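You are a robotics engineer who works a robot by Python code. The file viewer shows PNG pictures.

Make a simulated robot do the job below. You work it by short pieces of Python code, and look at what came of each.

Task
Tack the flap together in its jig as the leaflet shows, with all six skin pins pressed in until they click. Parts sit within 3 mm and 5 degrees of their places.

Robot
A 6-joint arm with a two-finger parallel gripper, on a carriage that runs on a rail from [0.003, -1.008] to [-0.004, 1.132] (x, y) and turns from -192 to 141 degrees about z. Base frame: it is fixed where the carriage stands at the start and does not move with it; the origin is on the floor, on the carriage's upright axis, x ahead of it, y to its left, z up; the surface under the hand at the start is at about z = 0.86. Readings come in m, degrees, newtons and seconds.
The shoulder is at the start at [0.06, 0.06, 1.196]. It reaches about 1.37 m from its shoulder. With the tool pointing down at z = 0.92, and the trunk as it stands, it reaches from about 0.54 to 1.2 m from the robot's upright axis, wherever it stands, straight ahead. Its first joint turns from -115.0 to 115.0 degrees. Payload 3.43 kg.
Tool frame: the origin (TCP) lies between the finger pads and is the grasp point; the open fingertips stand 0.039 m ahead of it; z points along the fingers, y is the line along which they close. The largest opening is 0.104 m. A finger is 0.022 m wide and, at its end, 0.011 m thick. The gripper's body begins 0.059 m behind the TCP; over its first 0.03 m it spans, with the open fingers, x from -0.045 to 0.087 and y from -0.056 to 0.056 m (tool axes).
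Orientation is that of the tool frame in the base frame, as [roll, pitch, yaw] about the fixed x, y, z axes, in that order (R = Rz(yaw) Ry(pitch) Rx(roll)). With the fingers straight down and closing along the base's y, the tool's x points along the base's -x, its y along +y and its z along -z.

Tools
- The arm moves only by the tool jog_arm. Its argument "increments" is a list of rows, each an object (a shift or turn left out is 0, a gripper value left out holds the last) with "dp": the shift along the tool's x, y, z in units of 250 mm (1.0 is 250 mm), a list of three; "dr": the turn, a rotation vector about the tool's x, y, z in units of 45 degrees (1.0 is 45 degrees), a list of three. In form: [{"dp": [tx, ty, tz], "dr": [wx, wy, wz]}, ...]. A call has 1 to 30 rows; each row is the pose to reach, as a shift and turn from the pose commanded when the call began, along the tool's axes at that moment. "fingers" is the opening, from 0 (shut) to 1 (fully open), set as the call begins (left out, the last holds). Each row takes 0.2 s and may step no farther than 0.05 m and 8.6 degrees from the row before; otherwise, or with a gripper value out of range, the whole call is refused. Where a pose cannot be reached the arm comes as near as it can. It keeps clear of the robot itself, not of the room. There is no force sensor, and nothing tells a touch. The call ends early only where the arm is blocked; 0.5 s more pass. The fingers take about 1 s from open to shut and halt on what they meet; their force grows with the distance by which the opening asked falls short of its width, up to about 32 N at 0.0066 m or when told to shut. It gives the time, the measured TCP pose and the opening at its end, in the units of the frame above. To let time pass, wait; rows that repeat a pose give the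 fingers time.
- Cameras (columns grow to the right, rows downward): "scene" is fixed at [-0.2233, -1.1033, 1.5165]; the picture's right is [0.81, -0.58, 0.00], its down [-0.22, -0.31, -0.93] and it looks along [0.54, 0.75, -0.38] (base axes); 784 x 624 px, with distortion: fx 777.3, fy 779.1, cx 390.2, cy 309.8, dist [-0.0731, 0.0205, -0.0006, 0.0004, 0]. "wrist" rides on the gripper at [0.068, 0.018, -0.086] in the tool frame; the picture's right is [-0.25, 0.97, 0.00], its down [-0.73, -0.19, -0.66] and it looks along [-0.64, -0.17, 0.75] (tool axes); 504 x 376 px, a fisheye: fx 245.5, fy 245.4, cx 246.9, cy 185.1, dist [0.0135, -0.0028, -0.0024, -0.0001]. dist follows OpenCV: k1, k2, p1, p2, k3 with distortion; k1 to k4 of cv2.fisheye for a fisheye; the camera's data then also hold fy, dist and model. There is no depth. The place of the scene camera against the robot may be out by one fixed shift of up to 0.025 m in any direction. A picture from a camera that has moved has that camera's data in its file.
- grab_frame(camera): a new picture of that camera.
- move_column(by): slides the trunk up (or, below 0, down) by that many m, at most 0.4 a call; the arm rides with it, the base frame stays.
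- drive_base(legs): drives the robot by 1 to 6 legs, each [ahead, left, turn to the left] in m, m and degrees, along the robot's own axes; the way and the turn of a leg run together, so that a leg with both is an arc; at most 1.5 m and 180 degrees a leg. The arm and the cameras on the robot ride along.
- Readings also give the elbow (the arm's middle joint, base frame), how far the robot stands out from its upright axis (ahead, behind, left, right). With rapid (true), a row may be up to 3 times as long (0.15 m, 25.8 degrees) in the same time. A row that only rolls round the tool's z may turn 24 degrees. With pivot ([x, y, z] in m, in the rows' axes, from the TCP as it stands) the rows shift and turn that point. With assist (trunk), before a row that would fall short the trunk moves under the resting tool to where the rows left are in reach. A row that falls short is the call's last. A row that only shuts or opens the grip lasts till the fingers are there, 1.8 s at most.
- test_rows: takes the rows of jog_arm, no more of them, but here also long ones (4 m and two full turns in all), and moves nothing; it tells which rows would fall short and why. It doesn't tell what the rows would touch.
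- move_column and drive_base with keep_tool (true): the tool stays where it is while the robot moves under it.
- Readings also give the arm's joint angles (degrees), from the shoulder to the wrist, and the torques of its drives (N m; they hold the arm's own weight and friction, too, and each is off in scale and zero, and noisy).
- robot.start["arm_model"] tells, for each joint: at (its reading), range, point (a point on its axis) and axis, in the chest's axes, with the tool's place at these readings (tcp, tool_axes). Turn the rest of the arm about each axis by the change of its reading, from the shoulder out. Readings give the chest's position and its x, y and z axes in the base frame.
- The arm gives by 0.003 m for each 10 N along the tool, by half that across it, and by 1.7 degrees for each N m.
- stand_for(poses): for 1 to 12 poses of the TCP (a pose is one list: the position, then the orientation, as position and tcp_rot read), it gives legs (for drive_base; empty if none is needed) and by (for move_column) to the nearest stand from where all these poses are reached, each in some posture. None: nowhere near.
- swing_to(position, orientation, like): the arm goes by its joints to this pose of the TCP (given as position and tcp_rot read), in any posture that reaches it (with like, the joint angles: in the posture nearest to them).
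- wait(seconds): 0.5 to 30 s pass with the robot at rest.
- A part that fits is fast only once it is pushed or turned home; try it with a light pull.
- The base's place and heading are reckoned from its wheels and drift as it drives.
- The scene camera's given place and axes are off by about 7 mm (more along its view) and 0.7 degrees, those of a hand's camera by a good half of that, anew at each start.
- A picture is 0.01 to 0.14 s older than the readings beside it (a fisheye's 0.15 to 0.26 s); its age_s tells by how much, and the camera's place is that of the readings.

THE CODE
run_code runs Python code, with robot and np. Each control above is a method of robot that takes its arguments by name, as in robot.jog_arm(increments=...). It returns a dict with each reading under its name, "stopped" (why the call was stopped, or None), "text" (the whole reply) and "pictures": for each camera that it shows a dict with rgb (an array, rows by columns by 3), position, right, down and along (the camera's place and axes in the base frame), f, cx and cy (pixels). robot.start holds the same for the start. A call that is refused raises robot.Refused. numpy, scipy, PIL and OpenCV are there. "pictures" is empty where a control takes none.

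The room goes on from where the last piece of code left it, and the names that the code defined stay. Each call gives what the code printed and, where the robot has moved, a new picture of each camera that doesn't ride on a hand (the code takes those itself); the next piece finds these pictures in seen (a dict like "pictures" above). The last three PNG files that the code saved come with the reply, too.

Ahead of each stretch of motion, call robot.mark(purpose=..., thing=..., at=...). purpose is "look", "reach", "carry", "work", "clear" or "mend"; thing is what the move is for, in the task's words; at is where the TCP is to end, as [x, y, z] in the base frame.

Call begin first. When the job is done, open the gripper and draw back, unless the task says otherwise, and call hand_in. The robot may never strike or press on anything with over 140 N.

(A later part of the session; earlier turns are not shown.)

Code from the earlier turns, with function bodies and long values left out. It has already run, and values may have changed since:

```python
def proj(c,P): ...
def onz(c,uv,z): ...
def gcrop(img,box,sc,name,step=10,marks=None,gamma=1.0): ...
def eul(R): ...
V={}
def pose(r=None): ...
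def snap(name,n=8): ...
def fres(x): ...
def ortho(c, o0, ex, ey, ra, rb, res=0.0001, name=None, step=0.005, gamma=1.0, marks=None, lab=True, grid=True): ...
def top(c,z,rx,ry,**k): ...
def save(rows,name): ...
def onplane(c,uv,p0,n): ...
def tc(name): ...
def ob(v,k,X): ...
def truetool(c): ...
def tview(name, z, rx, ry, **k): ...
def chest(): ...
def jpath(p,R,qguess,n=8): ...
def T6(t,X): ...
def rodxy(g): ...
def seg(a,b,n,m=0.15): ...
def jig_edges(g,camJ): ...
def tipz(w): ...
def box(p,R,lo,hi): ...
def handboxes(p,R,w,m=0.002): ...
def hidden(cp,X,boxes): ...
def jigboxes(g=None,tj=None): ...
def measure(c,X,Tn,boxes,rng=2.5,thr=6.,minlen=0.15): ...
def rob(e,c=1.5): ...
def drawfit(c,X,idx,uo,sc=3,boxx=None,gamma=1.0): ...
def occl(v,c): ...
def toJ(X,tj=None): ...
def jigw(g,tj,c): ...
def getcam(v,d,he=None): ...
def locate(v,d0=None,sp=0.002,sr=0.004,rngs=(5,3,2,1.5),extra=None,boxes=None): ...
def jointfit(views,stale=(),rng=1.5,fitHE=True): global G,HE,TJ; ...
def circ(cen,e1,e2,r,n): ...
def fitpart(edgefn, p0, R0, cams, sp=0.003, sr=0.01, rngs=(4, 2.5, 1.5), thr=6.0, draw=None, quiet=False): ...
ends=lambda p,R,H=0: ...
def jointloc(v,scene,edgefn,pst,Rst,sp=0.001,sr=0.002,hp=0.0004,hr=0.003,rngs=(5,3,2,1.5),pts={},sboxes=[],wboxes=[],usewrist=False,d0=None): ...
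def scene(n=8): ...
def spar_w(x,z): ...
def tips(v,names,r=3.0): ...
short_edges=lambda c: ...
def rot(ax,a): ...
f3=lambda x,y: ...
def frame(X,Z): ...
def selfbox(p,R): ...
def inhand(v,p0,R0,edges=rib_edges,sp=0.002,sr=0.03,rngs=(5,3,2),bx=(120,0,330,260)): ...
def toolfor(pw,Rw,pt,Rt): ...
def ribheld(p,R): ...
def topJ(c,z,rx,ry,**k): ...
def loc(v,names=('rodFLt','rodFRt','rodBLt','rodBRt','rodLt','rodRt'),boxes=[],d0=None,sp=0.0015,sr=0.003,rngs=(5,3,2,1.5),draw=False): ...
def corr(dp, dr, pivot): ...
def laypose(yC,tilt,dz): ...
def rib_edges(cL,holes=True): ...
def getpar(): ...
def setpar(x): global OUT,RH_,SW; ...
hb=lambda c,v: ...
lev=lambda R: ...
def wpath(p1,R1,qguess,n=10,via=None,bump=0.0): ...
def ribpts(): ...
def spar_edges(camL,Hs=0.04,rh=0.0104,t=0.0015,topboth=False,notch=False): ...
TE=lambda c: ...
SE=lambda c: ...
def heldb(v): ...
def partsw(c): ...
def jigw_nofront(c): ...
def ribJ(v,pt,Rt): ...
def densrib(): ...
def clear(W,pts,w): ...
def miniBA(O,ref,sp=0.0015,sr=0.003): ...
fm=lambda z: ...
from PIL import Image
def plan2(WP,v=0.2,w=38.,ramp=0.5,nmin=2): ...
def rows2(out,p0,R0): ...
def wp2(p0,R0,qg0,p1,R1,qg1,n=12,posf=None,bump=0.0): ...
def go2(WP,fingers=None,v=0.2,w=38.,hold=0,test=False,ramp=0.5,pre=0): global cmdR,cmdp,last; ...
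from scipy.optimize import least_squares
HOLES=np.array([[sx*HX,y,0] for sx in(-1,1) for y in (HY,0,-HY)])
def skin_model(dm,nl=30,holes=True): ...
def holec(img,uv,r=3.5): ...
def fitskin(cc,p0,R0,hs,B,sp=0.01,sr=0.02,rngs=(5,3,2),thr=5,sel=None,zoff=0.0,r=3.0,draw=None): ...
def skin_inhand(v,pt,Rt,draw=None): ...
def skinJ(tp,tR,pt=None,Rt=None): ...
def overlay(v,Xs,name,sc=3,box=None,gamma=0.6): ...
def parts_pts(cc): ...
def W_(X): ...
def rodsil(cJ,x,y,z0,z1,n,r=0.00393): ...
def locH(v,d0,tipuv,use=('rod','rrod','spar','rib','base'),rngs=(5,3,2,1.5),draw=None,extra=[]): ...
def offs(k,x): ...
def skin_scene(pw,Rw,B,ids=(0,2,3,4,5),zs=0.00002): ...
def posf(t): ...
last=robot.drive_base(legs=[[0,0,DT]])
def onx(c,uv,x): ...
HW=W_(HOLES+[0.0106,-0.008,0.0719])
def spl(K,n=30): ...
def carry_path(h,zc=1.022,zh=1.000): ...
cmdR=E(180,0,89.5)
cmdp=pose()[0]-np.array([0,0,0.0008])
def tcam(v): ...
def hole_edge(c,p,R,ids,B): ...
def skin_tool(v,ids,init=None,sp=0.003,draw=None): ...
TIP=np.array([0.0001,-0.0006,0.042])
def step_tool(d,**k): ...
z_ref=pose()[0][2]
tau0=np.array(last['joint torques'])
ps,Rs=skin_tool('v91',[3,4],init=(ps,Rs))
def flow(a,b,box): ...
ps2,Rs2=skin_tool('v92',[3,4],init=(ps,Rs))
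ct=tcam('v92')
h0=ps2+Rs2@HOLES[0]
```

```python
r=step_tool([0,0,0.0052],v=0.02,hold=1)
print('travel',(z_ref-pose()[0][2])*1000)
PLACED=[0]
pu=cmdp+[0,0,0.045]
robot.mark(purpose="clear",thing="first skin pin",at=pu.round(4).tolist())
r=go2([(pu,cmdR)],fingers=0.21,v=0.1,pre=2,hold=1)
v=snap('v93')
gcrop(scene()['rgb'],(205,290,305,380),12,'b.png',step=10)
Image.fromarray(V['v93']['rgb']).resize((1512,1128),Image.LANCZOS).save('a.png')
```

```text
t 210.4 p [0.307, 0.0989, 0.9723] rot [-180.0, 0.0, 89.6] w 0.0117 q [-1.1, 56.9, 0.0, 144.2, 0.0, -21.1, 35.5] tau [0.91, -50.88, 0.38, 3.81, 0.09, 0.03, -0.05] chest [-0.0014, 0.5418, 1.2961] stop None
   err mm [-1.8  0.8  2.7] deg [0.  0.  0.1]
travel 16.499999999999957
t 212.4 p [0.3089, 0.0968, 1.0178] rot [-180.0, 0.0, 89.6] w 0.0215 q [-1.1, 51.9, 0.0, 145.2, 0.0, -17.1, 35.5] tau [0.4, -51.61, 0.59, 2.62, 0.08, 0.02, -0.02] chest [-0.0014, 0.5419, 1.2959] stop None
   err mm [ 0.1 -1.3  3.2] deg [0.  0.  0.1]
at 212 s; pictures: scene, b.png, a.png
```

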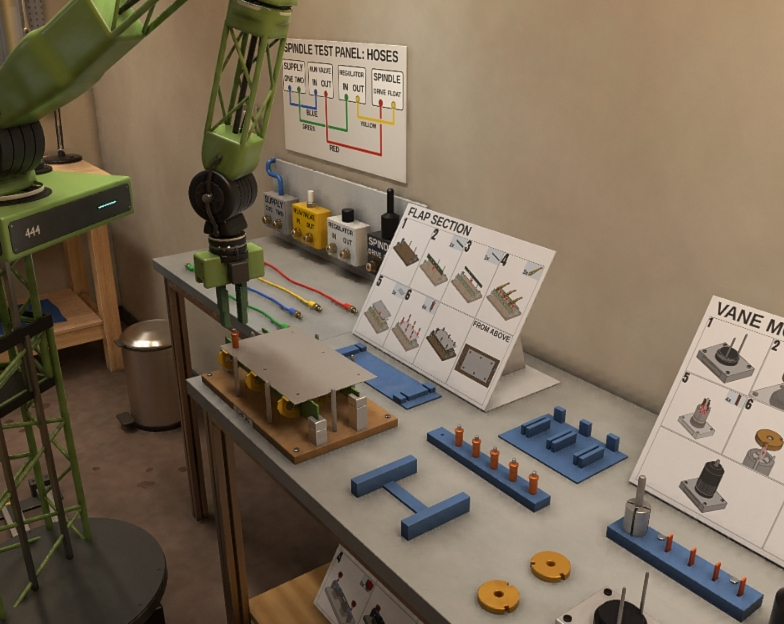

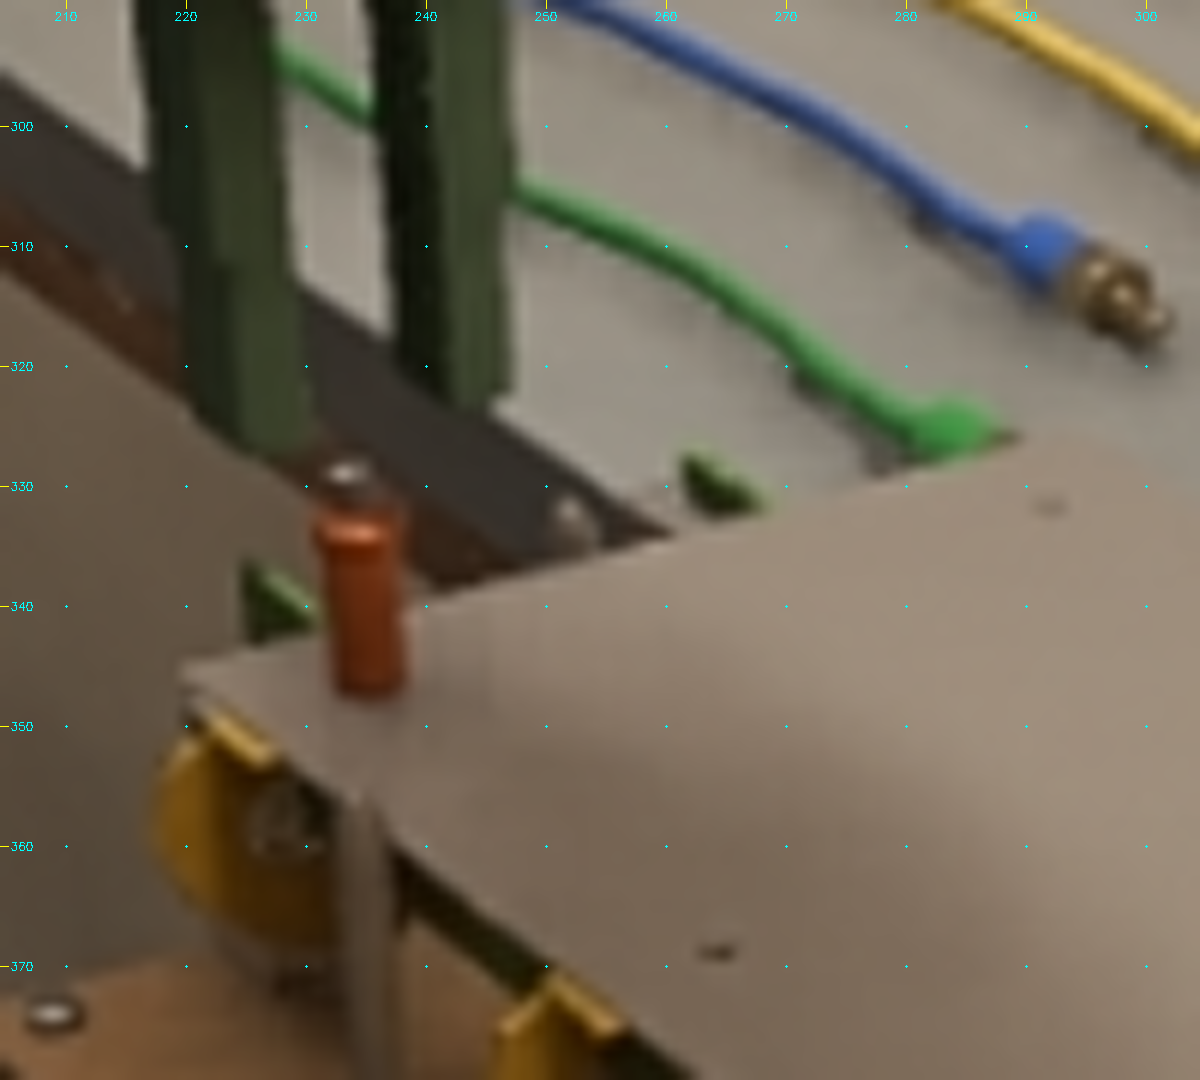

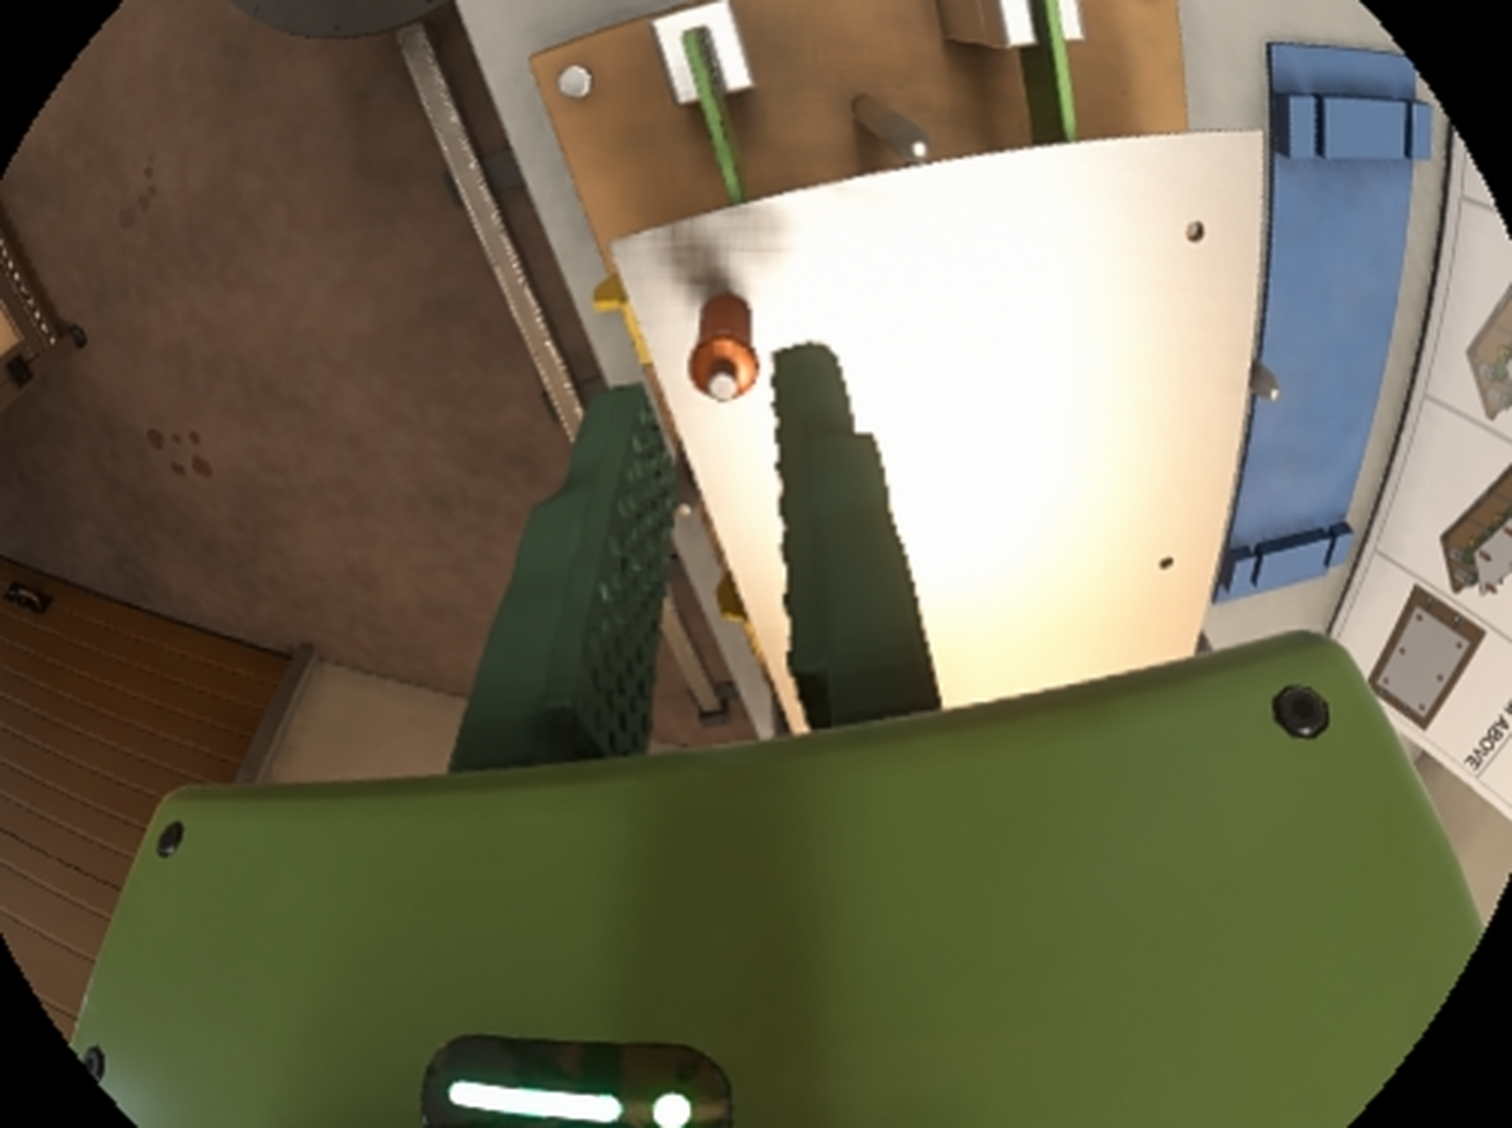

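```python
PICK=[np.array([0.4906+0.0004*i,-0.2632-0.04*i,0.9015]) for i in range(6)]   # wanted TCP readings
def reach_pin(i,name):
    g=PICK[i]-np.array([0.0,-0.0003,0.0012]); a=cmdp.copy(); d=g-a; d[2]=0; L=np.linalg.norm(d); u=d/L
    zc=max(a[2],1.016)
    W=spl([a,np.r_[(a+u*0.04)[:2],zc],np.r_[(g-u*0.11)[:2],zc-0.004],np.r_[(g-u*0.035)[:2],0.985],np.r_[(g-u*0.004)[:2],0.955],g+[0,0,0.035],g],50)
    robot.mark(purpose="reach",thing=name,at=PICK[i].round(4).tolist())
    return go2(W,fingers=0.28,v=0.22,ramp=0.8,hold=3)
def pin_at_rack(v):
    ct=tcam(v); img=V[v]['rgb']
    # collar and button outlines; unknown x,y (z from the pitch to the next pin when it shows)
    def model(p):
        a,b=circ(p+[0,0,-0.035],np.array([1.,0,0]),np.array([0,1.,0]),0.0025,16)
        a2,b2=circ(p+[0,0,-0.0275],np.array([1.,0,0]),np.array([0,1.,0]),0.0064,24)
        a3,b3=circ(p,np.array([1.,0,0]),np.array([0,1.,0]),0.0055,24); m=(a3[:,0]-p[0])>0.002; m2=(a2[:,0]-p[0])>-0.003
        return np.vstack([a,a2[m2],a3[m]]),np.vstack([b,b2[m2],b3[m]])
    # coarse start: the orange blob
    f_=img.astype(float); om=(f_[...,0]>1.45*f_[...,1])&(f_[...,0]>1.9*f_[...,2])&(f_[...,0]>50); om[:100]=0; om[178:]=0; om[:,:205]=0; om[:,275:]=0
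    yy,xx=np.nonzero(om); p=onz(ct,[(xx.mean(),yy.mean()+0.5)],0.0115)[0]; p[2]=0.0295
    B=handboxes(np.zeros(3),np.eye(3),V[v]['gw'],0.0005); x=p.copy()
    for rng in (3,2,1.5):
        X,T=model(x); idx,uo,n=measure(ct,X,T,B,rng=rng,thr=5); X0=X[idx]-x
        o=least_squares(lambda q:np.r_[((proj(ct,X0+q)-uo)*n).sum(1)/0.4,(q[2]-0.0295)/0.001],x,loss='soft_l1',x_scale=1e-3); x=o.x
    print('pin shoulder in tool',(x*1000).round(1),'n',len(idx),'res',np.median(np.abs(o.fun[:-1])*0.4).round(2))
    gcrop(img,(195,105,290,235),7,'a.png',step=10,gamma=0.7,marks=proj(ct,model(x)[0]))
    return x
r=reach_pin(1,"second skin pin")
v=snap('v94'); xp=pin_at_rack('v94')
```

```text
t 216.3 p [0.4898, -0.3028, 0.9021] rot [-180.0, 0.0, 89.6] w 0.0298 q [3.9, 68.8, 0.0, 83.1, 0.0, 28.1, 30.5] tau [0.33, -73.22, 0.35, -9.29, -0.01, -0.12, -0.01] chest [-0.0013, 0.5417, 1.2959] stop None
   err mm [-1.2  0.1  1.8] deg [0.  0.  0.1]
pin shoulder in tool [ 1.5  0.5 27.8] n 39 res 0.21
at 216 s; pictures: scene, a.png
```

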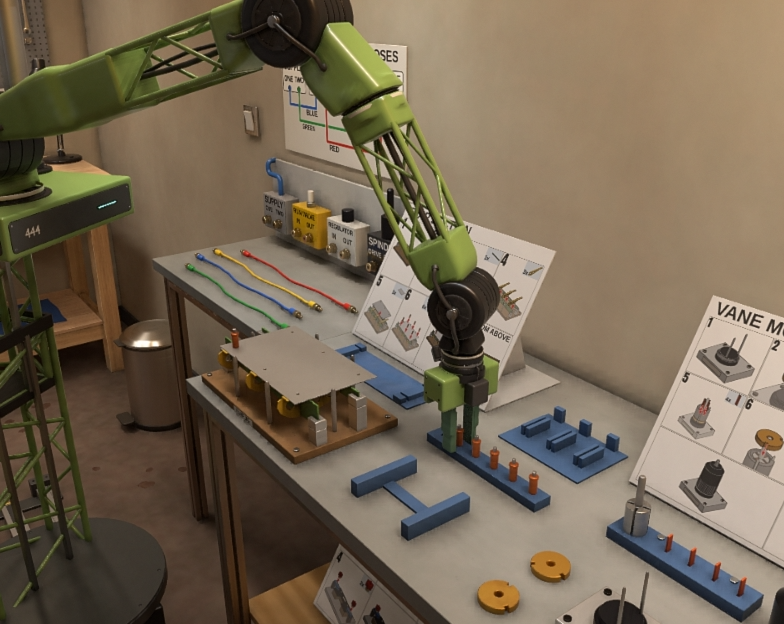

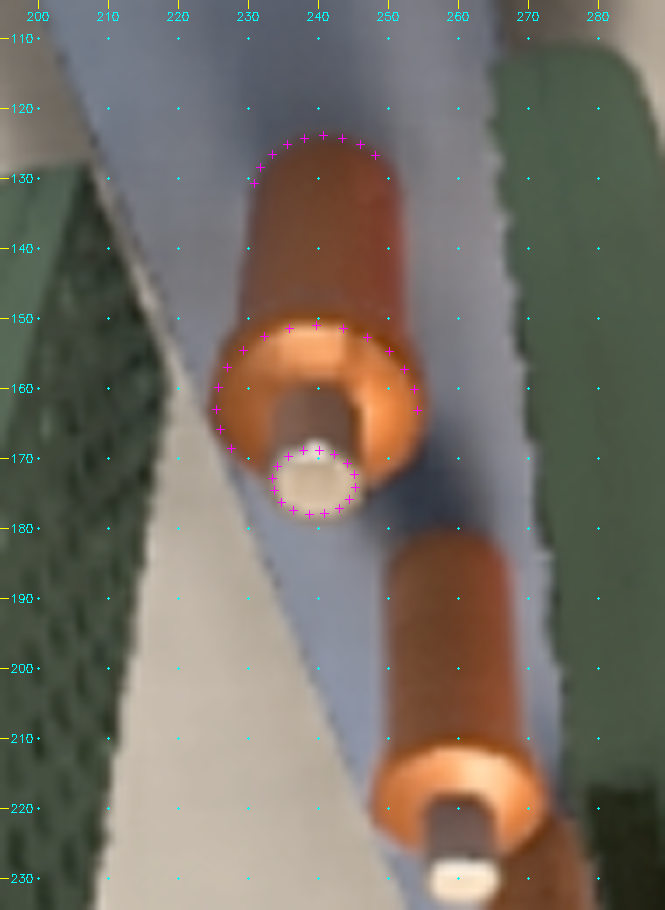

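```python
ct=tcam('v94')
for z in (-0.007,-0.0055,-0.004):
    b=onz(ct,[(239.6,173.3),(260.8,230.3)],z); print(z,(b*1000).round(1).tolist(),np.linalg.norm(b[0]-b[1])*1000)
def carry_pin(h,name,vname,off=(0,0,0)):
    r=go2([(cmdp,cmdR)],fingers=0.0,hold=2)
    assert 0.010<last['gripper_width']<0.0135,last['gripper_width']
    snap(vname+'g')
    robot.mark(purpose="carry",thing=name,at=(HW[h]+[0,0,0.029]).round(4).tolist())
    r=go2(carry_path(HW[h]+np.array(off),zc=1.020,zh=0.9935),v=0.2,ramp=0.8,hold=3)
    snap(vname)
carry_pin(3,"second skin pin",'v95',off=(-0.001,-0.001,0))
ps,Rs=skin_tool('v95',[3,4],draw='b.png')
ct=tcam('v95'); h0=ps+Rs@HOLES[3]; print('hole in tool',h0*1000)
print('pin shift vs first: button',flow('v88','v95',(230,165,245,183)),'collar',flow('v88','v95',(229,148,244,166)))
gcrop(V['v95']['rgb'],(215,100,265,190),12,'a.png',step=10,gamma=0.8,marks=proj(ct,np.vstack([circ(h0,Rs[:,0],Rs[:,1],0.0025,10)[0],TIP])))
```

```text
-0.007 [[1.4, 0.5, -7.0], [-38.6, 1.2, -7.0]] 40.053078858492015
-0.0055 [[0.3, 0.2, -5.5], [-40.5, 0.9, -5.5]] 40.79255946028928
-0.004 [[-0.8, -0.1, -4.0], [-42.4, 0.5, -4.0]] 41.53204006208653
t 217.7 p [0.4901, -0.3027, 0.9021] rot [179.9, 0.0, 89.6] w 0.0114 q [3.9, 68.8, 0.0, 83.1, 0.1, 28.0, 30.3] tau [1.89, -72.97, 0.46, -8.89, -0.09, 0.13, 0.02] chest [-0.0012, 0.5417, 1.2959] stop None
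   err mm [-0.9  0.2  1.8] deg [-0.  -0.1  0.1]
t 221.8 p [0.4231, 0.0989, 0.9959] rot [-180.0, 0.0, 89.6] w 0.0114 q [-11.0, 53.2, 0.0, 135.7, 0.1, -8.9, 45.3] tau [0.35, -55.27, 0.06, 0.39, 0.11, 0.05, -0.04] chest [-0.0013, 0.5417, 1.2959] stop None
   err mm [-1.3  0.5  2.4] deg [0.  0.  0.1]
v95 n 69 hole pts 10 res 0.14 d [ 0.4 -0.6 -0.4] [-0.02 -0.07 -0.21] sd [0.16 0.28 0.63] normal [-0.0013 -0.0037 -1.    ]
hole in tool [ 0.6468 -0.1005 51.053 ]
pin shift vs first: button [-0.21 -0.19  0.98] collar [-0.26 -0.04  0.94]
at 222 s; pictures: scene, b.png, a.png
```

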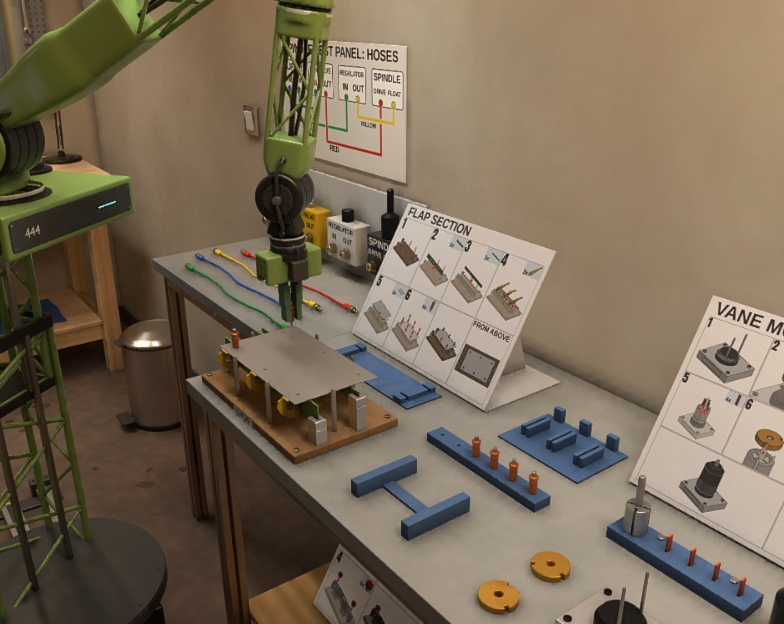

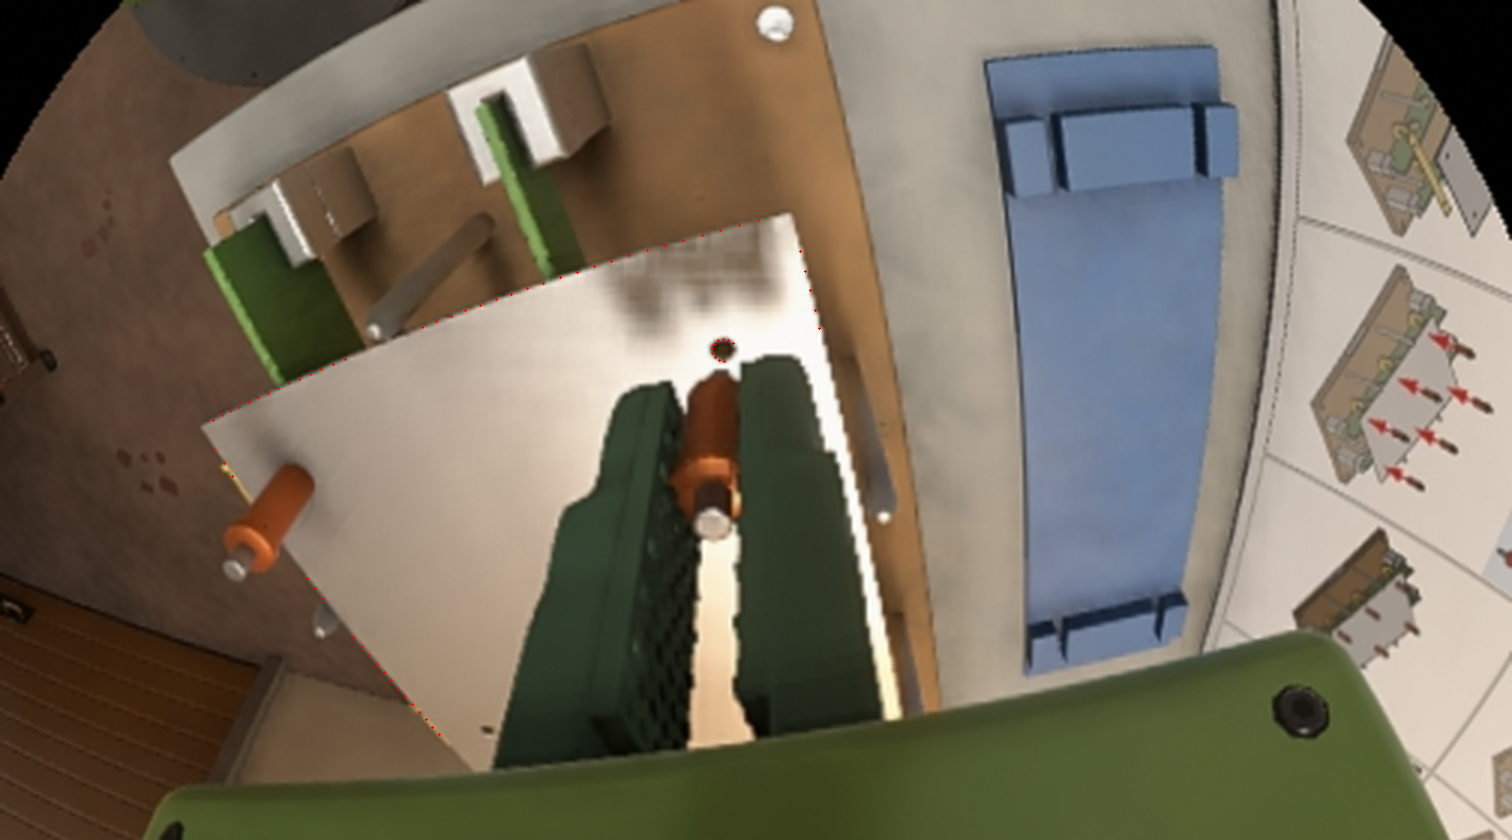

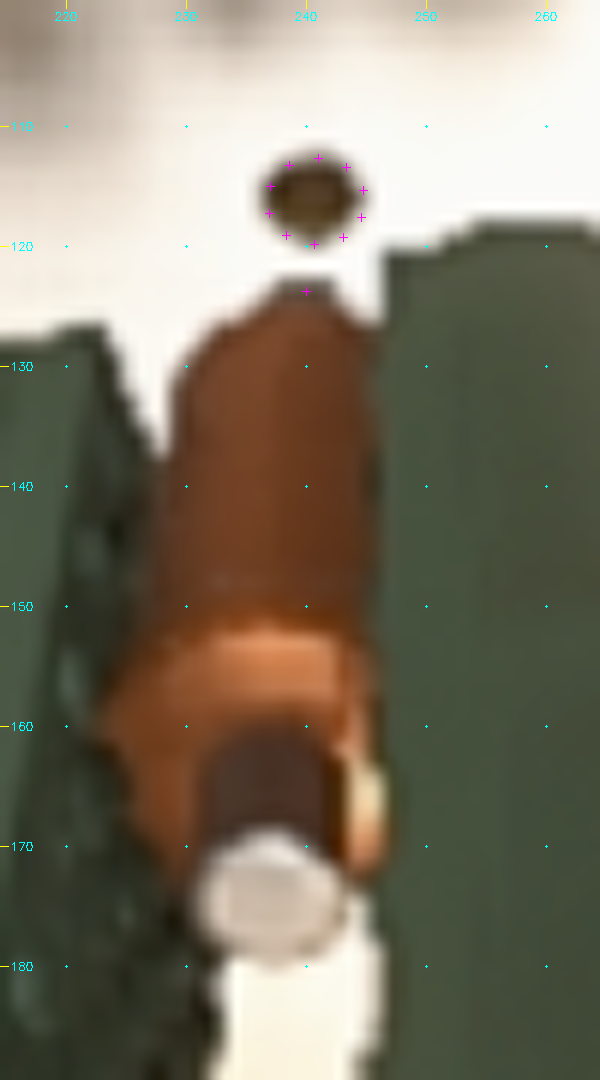

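```python
AX=np.array([0.0004,-0.0006,0.0286])
def state(v,h,ids,init,ref=None):
    ps,Rs=skin_tool(v,ids,init=init); h0=ps+Rs@HOLES[h]
    print('  hole in tool',(h0*1000).round(1),'travel %.1f'%((z_ref-pose()[0][2])*1000),'dtau',(np.array(last['joint torques'])-tau0).round(1)[[0,1,3]],'button',flow('v88',v,(230,165,245,183)))
    return ps,Rs
robot.mark(purpose="work",thing="second skin pin",at=(pose()[0]-[0,0,0.0225]).round(4).tolist())
z_ref=pose()[0][2]; tau0=np.array(last['joint torques']); S_before=scene()['rgb']
D=h0-AX+[0.0002,0,0]
r=go2([(cmdp+cmdR@np.array([D[0],D[1],0.006]),cmdR),(cmdp+cmdR@(D+[0,0,0.002]),cmdR)],v=0.025,hold=3)
v=snap('v96')
ps,Rs=state('v96',3,[1],(ps-D+[0,0,0.002],Rs))
S_now=scene()['rgb']
print('first pin in scene moved',flow(S_before,S_now,(228,325,242,351)))
Image.fromarray(np.vstack([S_before[300:420,200:400],S_now[300:420,200:400]])).resize((1200,1440),Image.LANCZOS).save('a.png')
```

```text
t 224.1 p [0.4258, 0.0996, 0.9742] rot [179.9, 0.0, 89.6] w 0.0114 q [-11.1, 55.4, 0.0, 135.2, -0.2, -10.6, 45.6] tau [0.65, -51.23, 0.09, 0.97, -0.03, 0.04, 0.04] chest [-0.0014, 0.5419, 1.2959] stop None
   err mm [0.9 0.7 5.2] deg [-0.  -0.1  0.1]
v96 n 50 hole pts 0 res 0.13 d [ 1.4  1.3 -4.7] [ 0.73 -0.1  -0.25] sd [0.47 0.73 1.96] normal [ 0.0004  0.009  -1.    ]
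  hole in tool [ 1.8  0.3 26.8] travel 21.7 dtau [0.3 4.  0.6] button [-0.18 -0.21  0.98]
first pin in scene moved [ 0.62 -1.77  0.89]
at 224 s; pictures: scene, a.png
```

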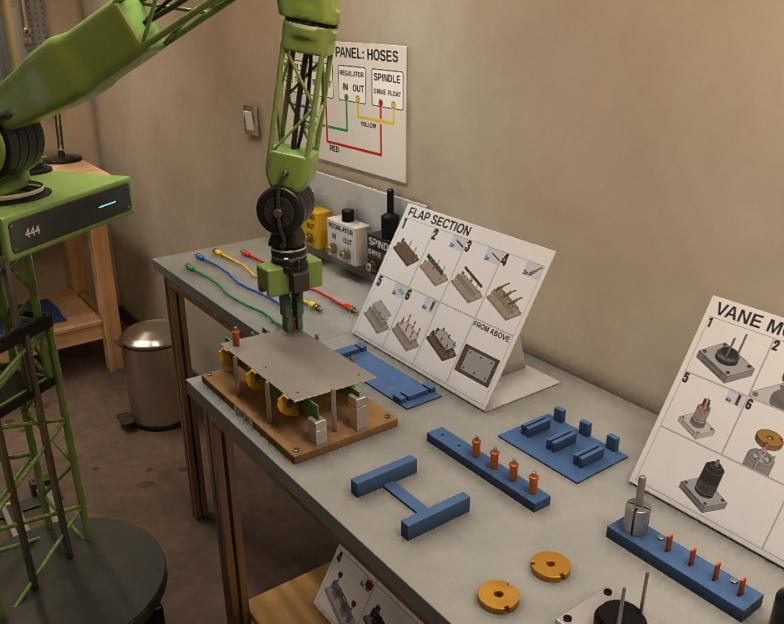

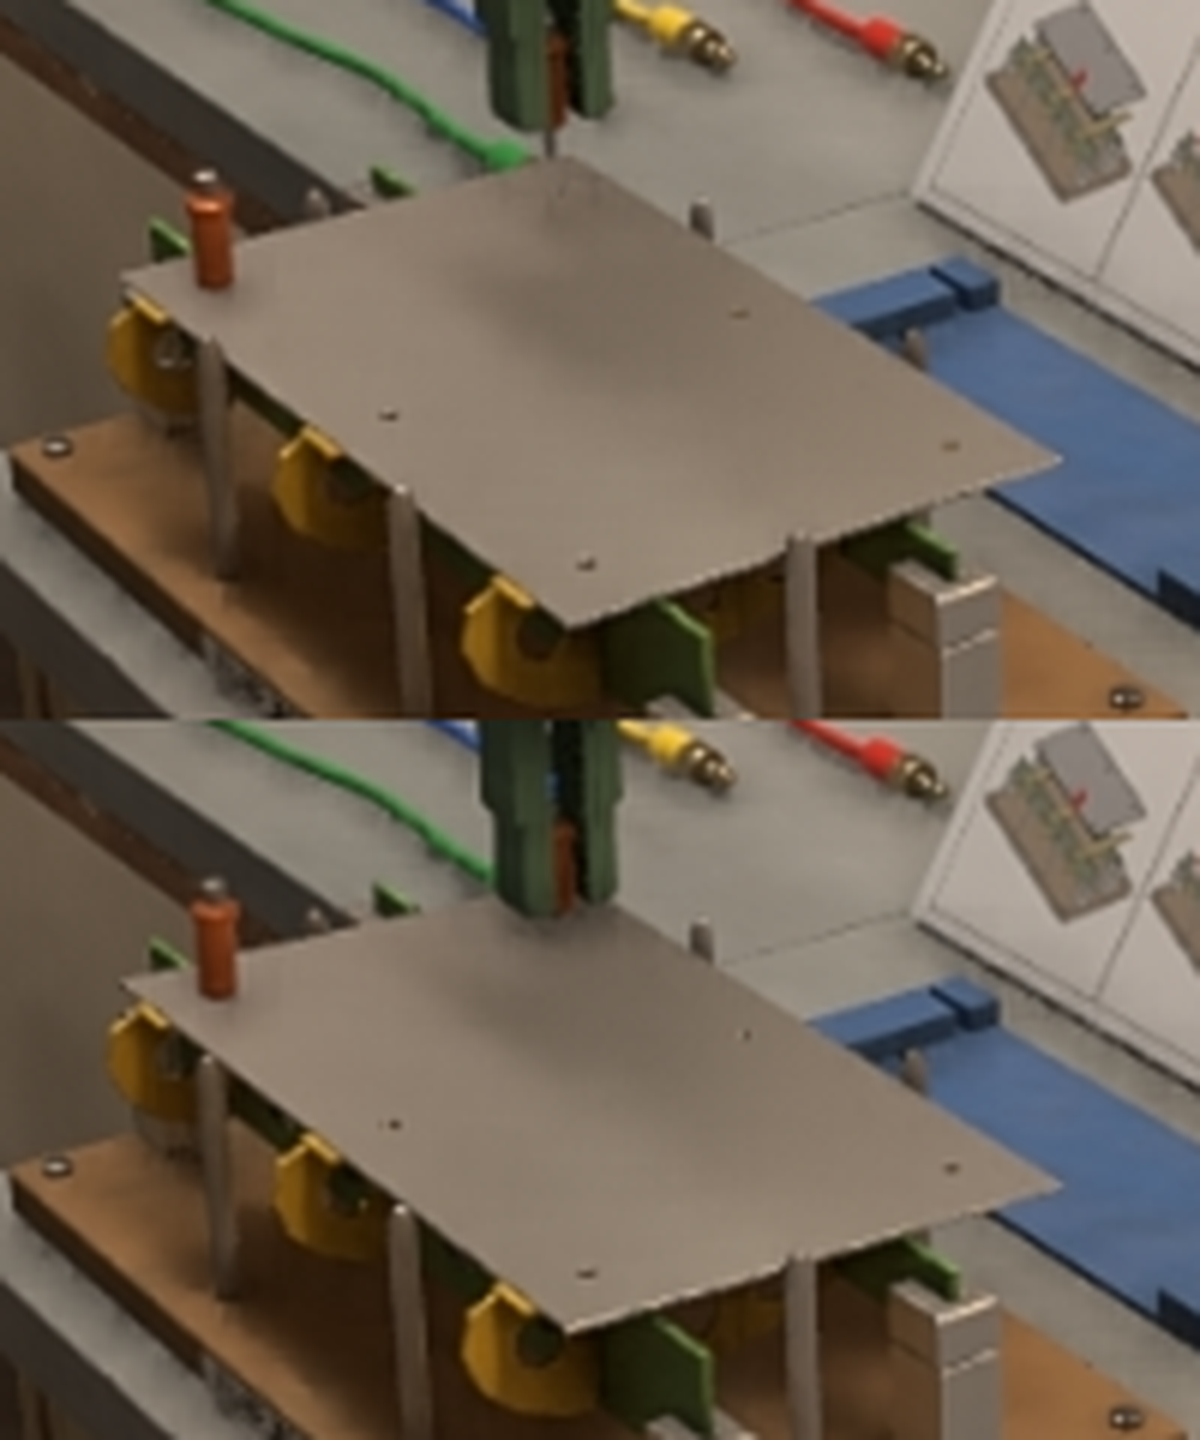

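```python
for nm,bx in {'front spar right end':(308,402,322,418),'front spar left end':(222,334,232,343),'rear spar right end':(350,386,362,397),'rear spar left end':(259,325,270,333),
              'rib R nose':(275,396,292,417),'rib M nose':(244,372,258,391),'rib L nose':(216,349,228,369),'skin FR corner':(290,398,300,407),'skin RR corner':(366,372,380,381),'post':(312,418,328,432)}.items():
    print(nm,flow(S_before,S_now,bx))
Image.fromarray(np.vstack([V['v95']['rgb'][:260,:330],V['v96']['rgb'][:260,:330]])).resize((990,1560),Image.LANCZOS).save('a.png')
Image.fromarray(np.hstack([S_before[375:445,270:370],S_now[375:445,270:370]])).resize((1600,560),Image.LANCZOS).save('b.png')
```

```text
front spar right end [-0.16 -0.09  0.99]
front spar left end [-1.04 -1.27  0.81]
rear spar right end [ 0.12 -0.16  0.99]
rear spar left end [ 0.3  -0.29  0.98]
rib R nose [ 0.17 -2.28  0.98]
rib M nose [ 0.18 -2.06  0.94]
rib L nose [ 0.43 -2.43  0.93]
skin FR corner [ 0.2  -2.33  0.99]
skin RR corner [-0.39  0.55  0.95]
post [-0.02  0.07  1.  ]
at 224 s; pictures: a.png, b.png
```

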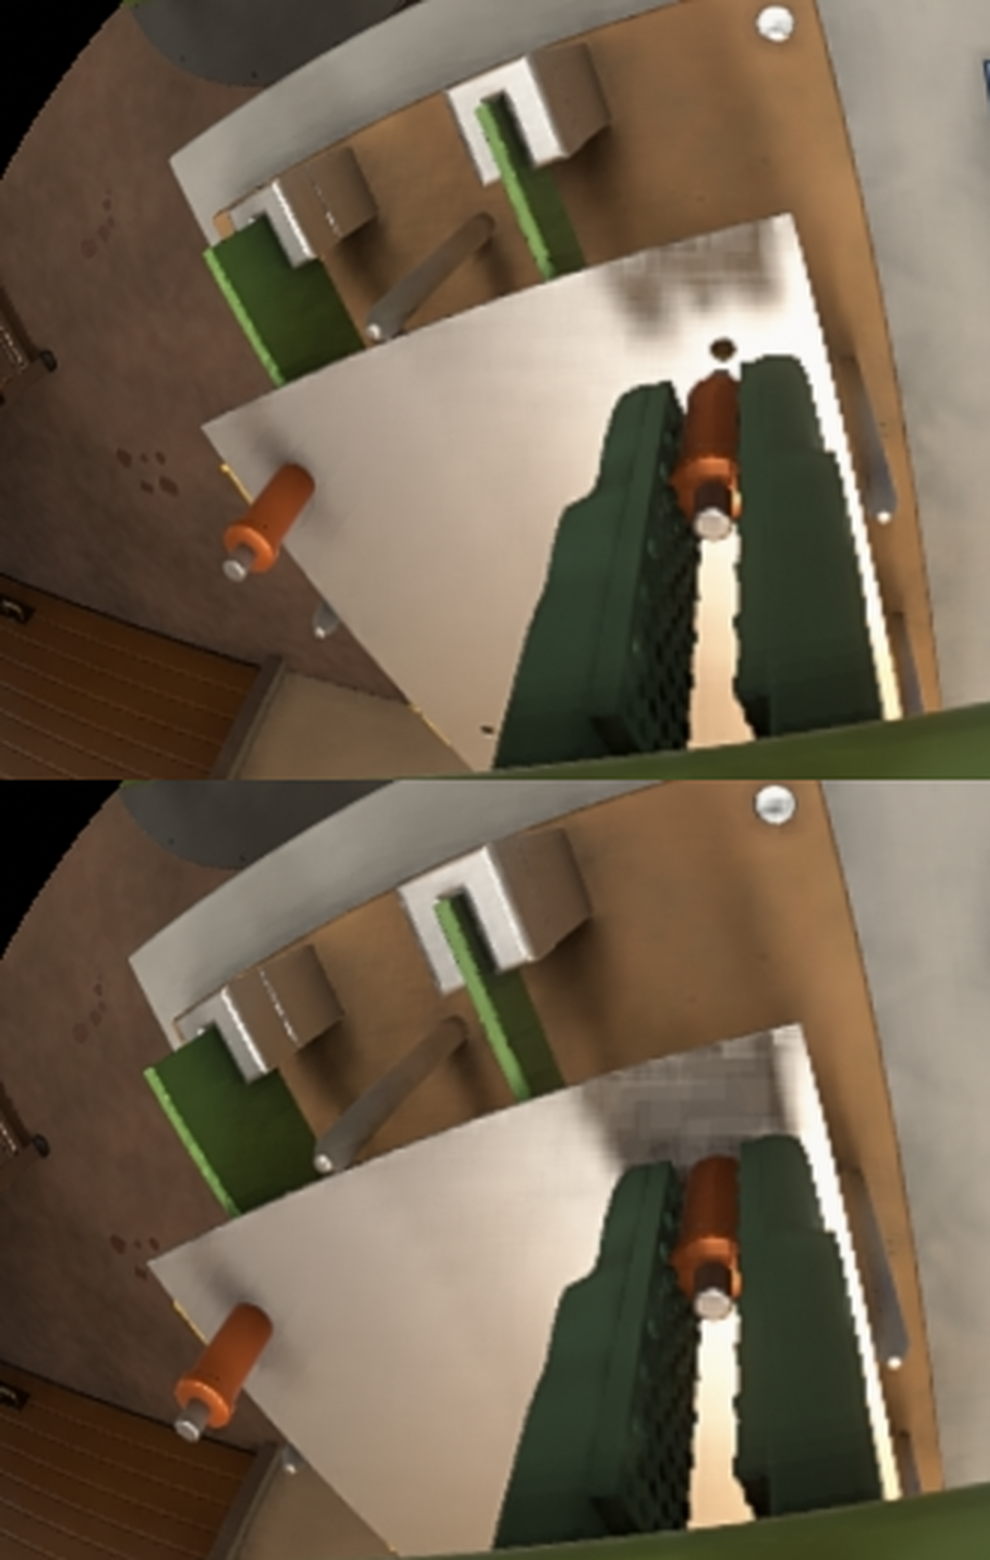

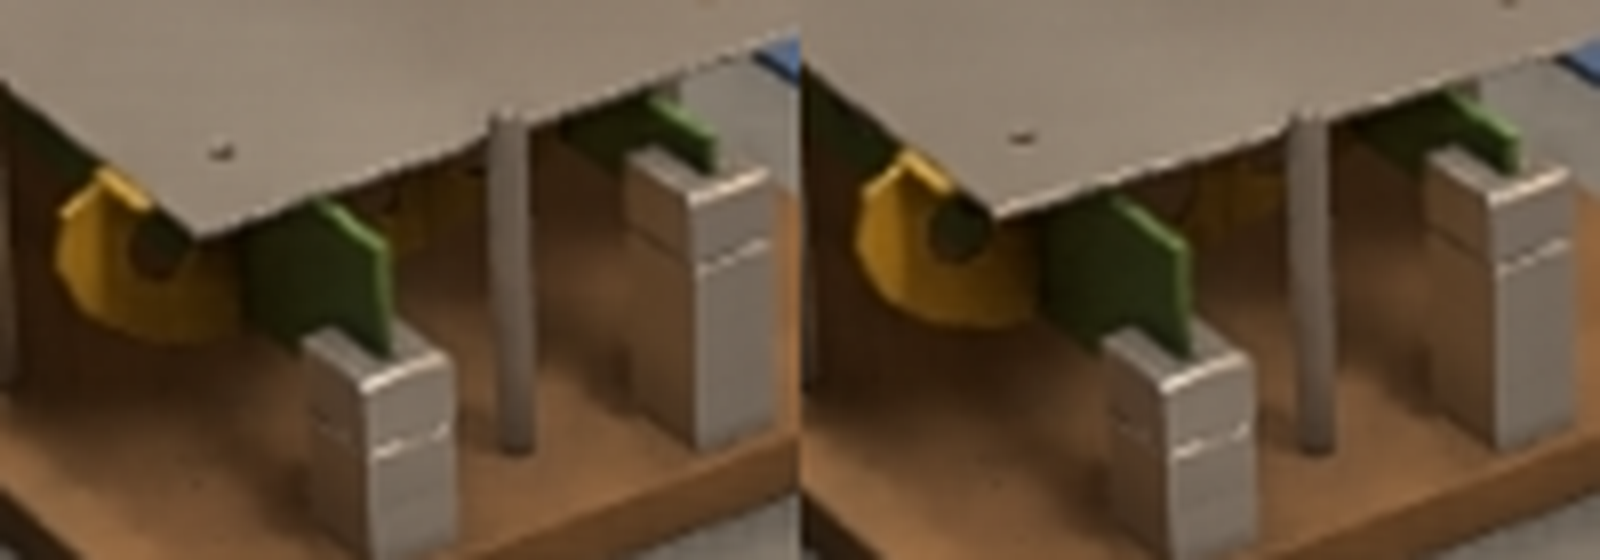

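```python
def rock():
    S=scene()['rgb']; o={}
    for nm,bx in {'fsparR':(308,402,322,418),'fsparL':(222,334,232,343),'noseR':(275,396,292,417),'noseM':(244,372,258,391),'noseL':(216,349,228,369),'pin1':(228,325,242,351),'skinRR':(366,372,380,381)}.items():
        f_=flow(S_before,S,bx); o[nm]=None if f_ is None else round(float(-f_[1]),1)
    print('  rise px',o); return S
r=step_tool([0,0,0.0022],v=0.02,hold=3)
v=snap('v97'); ps,Rs=state('v97',3,[1],(ps,Rs)); S=rock()
for nm,bx in {'skin corner':(252,72,275,92),'post':(135,20,175,68),'pin1':(52,170,95,225)}.items(): print(nm,flow('v96','v97',bx))
```

```text
t 225.2 p [0.4246, 0.0981, 0.9724] rot [179.9, 0.1, 89.6] w 0.0114 q [-11.1, 55.6, 0.0, 135.2, 0.0, -11.0, 45.5] tau [1.2, -50.16, 0.22, 2.06, 0.11, 0.56, -0.08] chest [-0.0014, 0.5419, 1.2959] stop None
   err mm [-0.3 -0.8  5.6] deg [-0.1 -0.1  0.1]
v97 n 48 hole pts 0 res 0.15 d [-0.   0.  -1.9] [ 0.22 -0.07 -0.02] sd [0.35 0.56 1.42] normal [ 0.0017  0.0129 -0.9999]
  hole in tool [ 1.8  0.3 25.3] travel 23.5 dtau [0.8 5.1 1.7] button [-0.15 -0.17  0.98]
  rise px {'fsparR': 0.1, 'fsparL': 1.2, 'noseR': 2.3, 'noseM': 2.1, 'noseL': 2.4, 'pin1': 1.8, 'skinRR': -0.5}
skin corner [0.56 1.12 0.96]
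post [-1.39  0.61  0.99]
pin1 [-1.19  2.18  0.98]
at 225 s; pictures: scene
```

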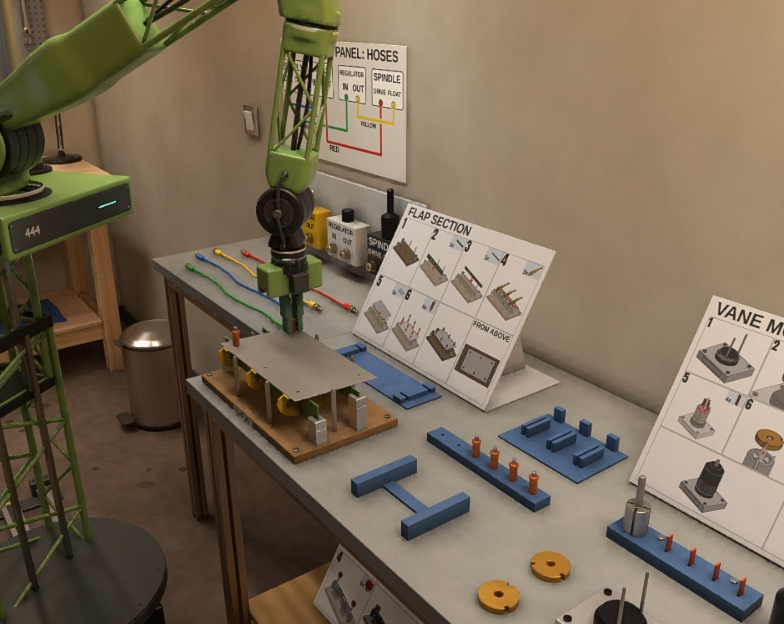

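```python
r=step_tool([0,0,0.0028],v=0.02,hold=3)
v=snap('v98'); ps,Rs=state('v98',3,[1],(ps,Rs)); S=rock()
for nm,bx in {'skin corner':(252,72,275,92),'post':(135,20,175,68),'pin1':(52,170,95,225)}.items(): print(nm,flow('v97','v98',bx))
e=(pose()[0]-cmdp)[2]; print('err',e)
```

```text
t 226.3 p [0.4246, 0.0981, 0.9723] rot [179.9, 0.1, 89.6] w 0.0114 q [-11.1, 55.6, 0.0, 135.2, 0.2, -10.9, 45.3] tau [0.88, -46.21, 0.22, 2.0, 0.17, 0.61, -0.08] chest [-0.0016, 0.542, 1.296] stop None
   err mm [-0.3 -0.8  8.3] deg [-0.1 -0.1  0.1]
v98 n 48 hole pts 0 res 0.15 d [ 0.   0.1 -0.3] [ 0.02 -0.04 -0.04] sd [0.34 0.52 1.32] normal [ 0.0023  0.0133 -0.9999]
  hole in tool [ 1.9  0.3 25.1] travel 23.6 dtau [0.5 9.1 1.6] button [-0.12 -0.17  0.98]
  rise px {'fsparR': 0.0, 'fsparL': 1.3, 'noseR': 2.3, 'noseM': 2.2, 'noseL': 2.5, 'pin1': 2.0, 'skinRR': -0.4}
skin corner [-0.   -0.04  1.  ]
post [-0.14  0.21  1.  ]
pin1 [-0.15  0.19  1.  ]
err 0.008252981553494299
at 226 s; pictures: scene
```

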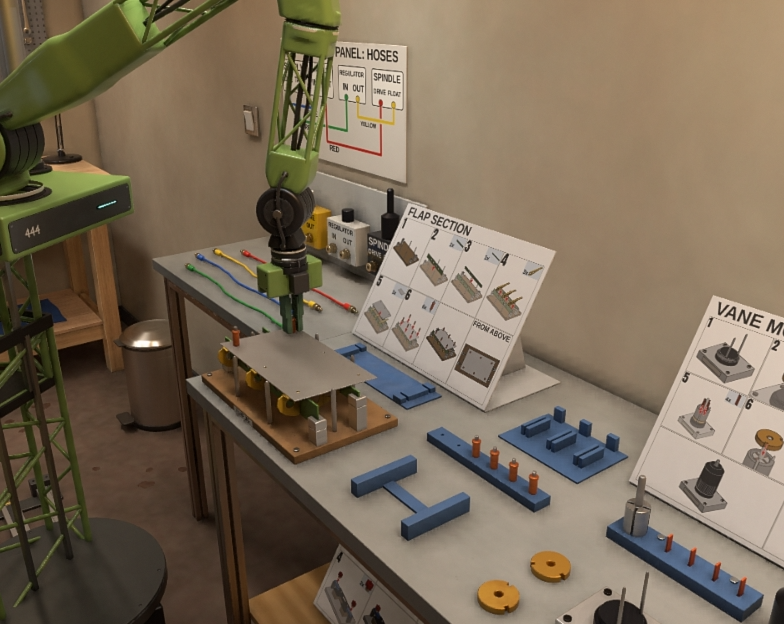

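```python
r=step_tool([0,0,-0.0088],v=0.03,hold=3)
v=snap('v99'); ps,Rs=state('v99',3,[1],(ps,Rs)); S=rock()
for nm,bx in {'skin corner':(252,72,275,92),'post':(135,20,175,68),'pin1':(52,170,95,225)}.items(): print(nm,flow('v98','v99',bx))
```

```text
t 227.6 p [0.4234, 0.0987, 0.9757] rot [-180.0, 0.0, 89.6] w 0.0114 q [-11.1, 55.3, 0.0, 135.3, 0.1, -10.6, 45.4] tau [0.44, -56.74, 0.39, 1.08, 0.02, -0.05, -0.05] chest [-0.0013, 0.5417, 1.2959] stop None
   err mm [-1.5 -0.2  2.9] deg [0.  0.  0.1]
v99 n 51 hole pts 0 res 0.13 d [-0.9 -1.4  6.2] [-1.32  0.35  0.46] sd [0.66 1.05 2.81] normal [-0.0038 -0.0098 -0.9999]
  hole in tool [ 0.5 -0.3 29.3] travel 20.2 dtau [ 0.1 -1.5  0.7] button [-0.1  -0.12  0.98]
  rise px {'fsparR': 0.0, 'fsparL': 0.3, 'noseR': -0.1, 'noseM': 0.1, 'noseL': 0.3, 'pin1': 0.3, 'skinRR': 1.1}
skin corner [-0.42  0.69  0.99]
post [ 3.21 -0.42  0.98]
pin1 [ 3.42 -5.99  0.94]
at 228 s; pictures: scene
```

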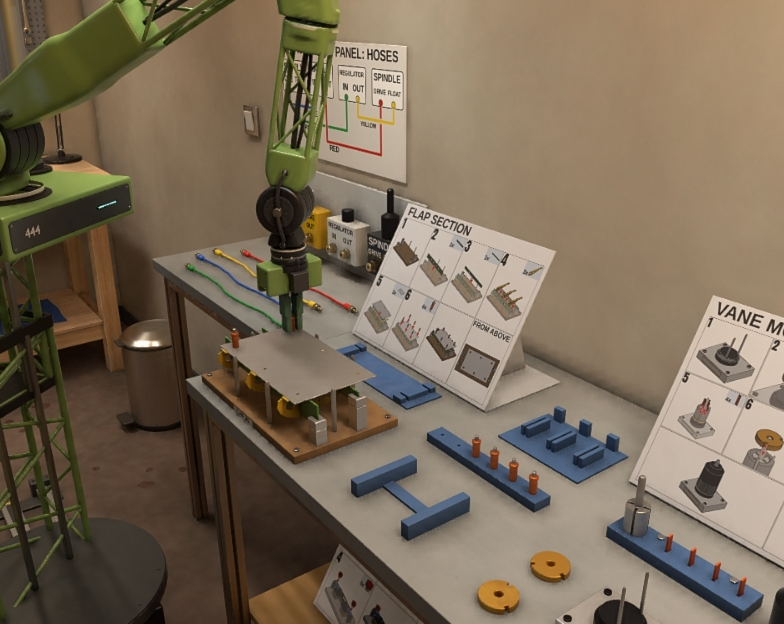

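```python
def release(name,down):
    r=step_tool([0,0,down],v=0.02)
    pu=cmdp+[0,0,0.043]
    robot.mark(purpose="clear",thing=name,at=pu.round(4).tolist())
    r=go2([(pu,cmdR)],fingers=0.21,v=0.1,pre=2)
release("second skin pin",0.0022); PLACED=[0,3]
S=rock()
r=reach_pin(2,"third skin pin")
v=snap('v100'); xp=pin_at_rack('v100')
gcrop(scene()['rgb'],(200,295,400,450),7,'b.png',step=10)
```

```text
t 228.2 p [0.4248, 0.0991, 0.9734] rot [-180.0, 0.0, 89.6] w 0.0114 q [-11.1, 55.5, 0.0, 135.2, 0.1, -10.7, 45.3] tau [0.63, -54.69, 0.48, 0.63, 0.0, 0.08, -0.06] chest [-0.0014, 0.5418, 1.296] stop None
   err mm [-0.1  0.2  2.8] deg [0.  0.  0.1]
t 230.3 p [0.4231, 0.0986, 1.0164] rot [-180.0, 0.0, 89.6] w 0.0215 q [-11.0, 51.1, 0.0, 136.1, 0.1, -7.2, 45.3] tau [0.54, -54.44, 0.21, -0.35, 0.12, -0.11, -0.07] chest [-0.0012, 0.5418, 1.2959] stop None
   err mm [-1.8 -0.3  2.8] deg [0.  0.  0.1]
  rise px {'fsparR': 0.1, 'fsparL': 0.2, 'noseR': 0.0, 'noseM': 0.2, 'noseL': 0.2, 'pin1': 0.2, 'skinRR': 0.1}
t 234.2 p [0.4907, -0.3429, 0.9035] rot [-180.0, 0.0, 89.6] w 0.0297 q [5.1, 70.7, 0.0, 76.9, 0.0, 32.4, 29.3] tau [0.38, -74.49, 0.23, -10.23, 0.02, -0.04, 0.02] chest [-0.0013, 0.5417, 1.2959] stop None
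   err mm [-0.7  0.   3.2] deg [0.  0.  0.1]
pin shoulder in tool [ 1.4  0.3 27.5] n 39 res 0.27
at 234 s; pictures: scene, a.png, b.png
```

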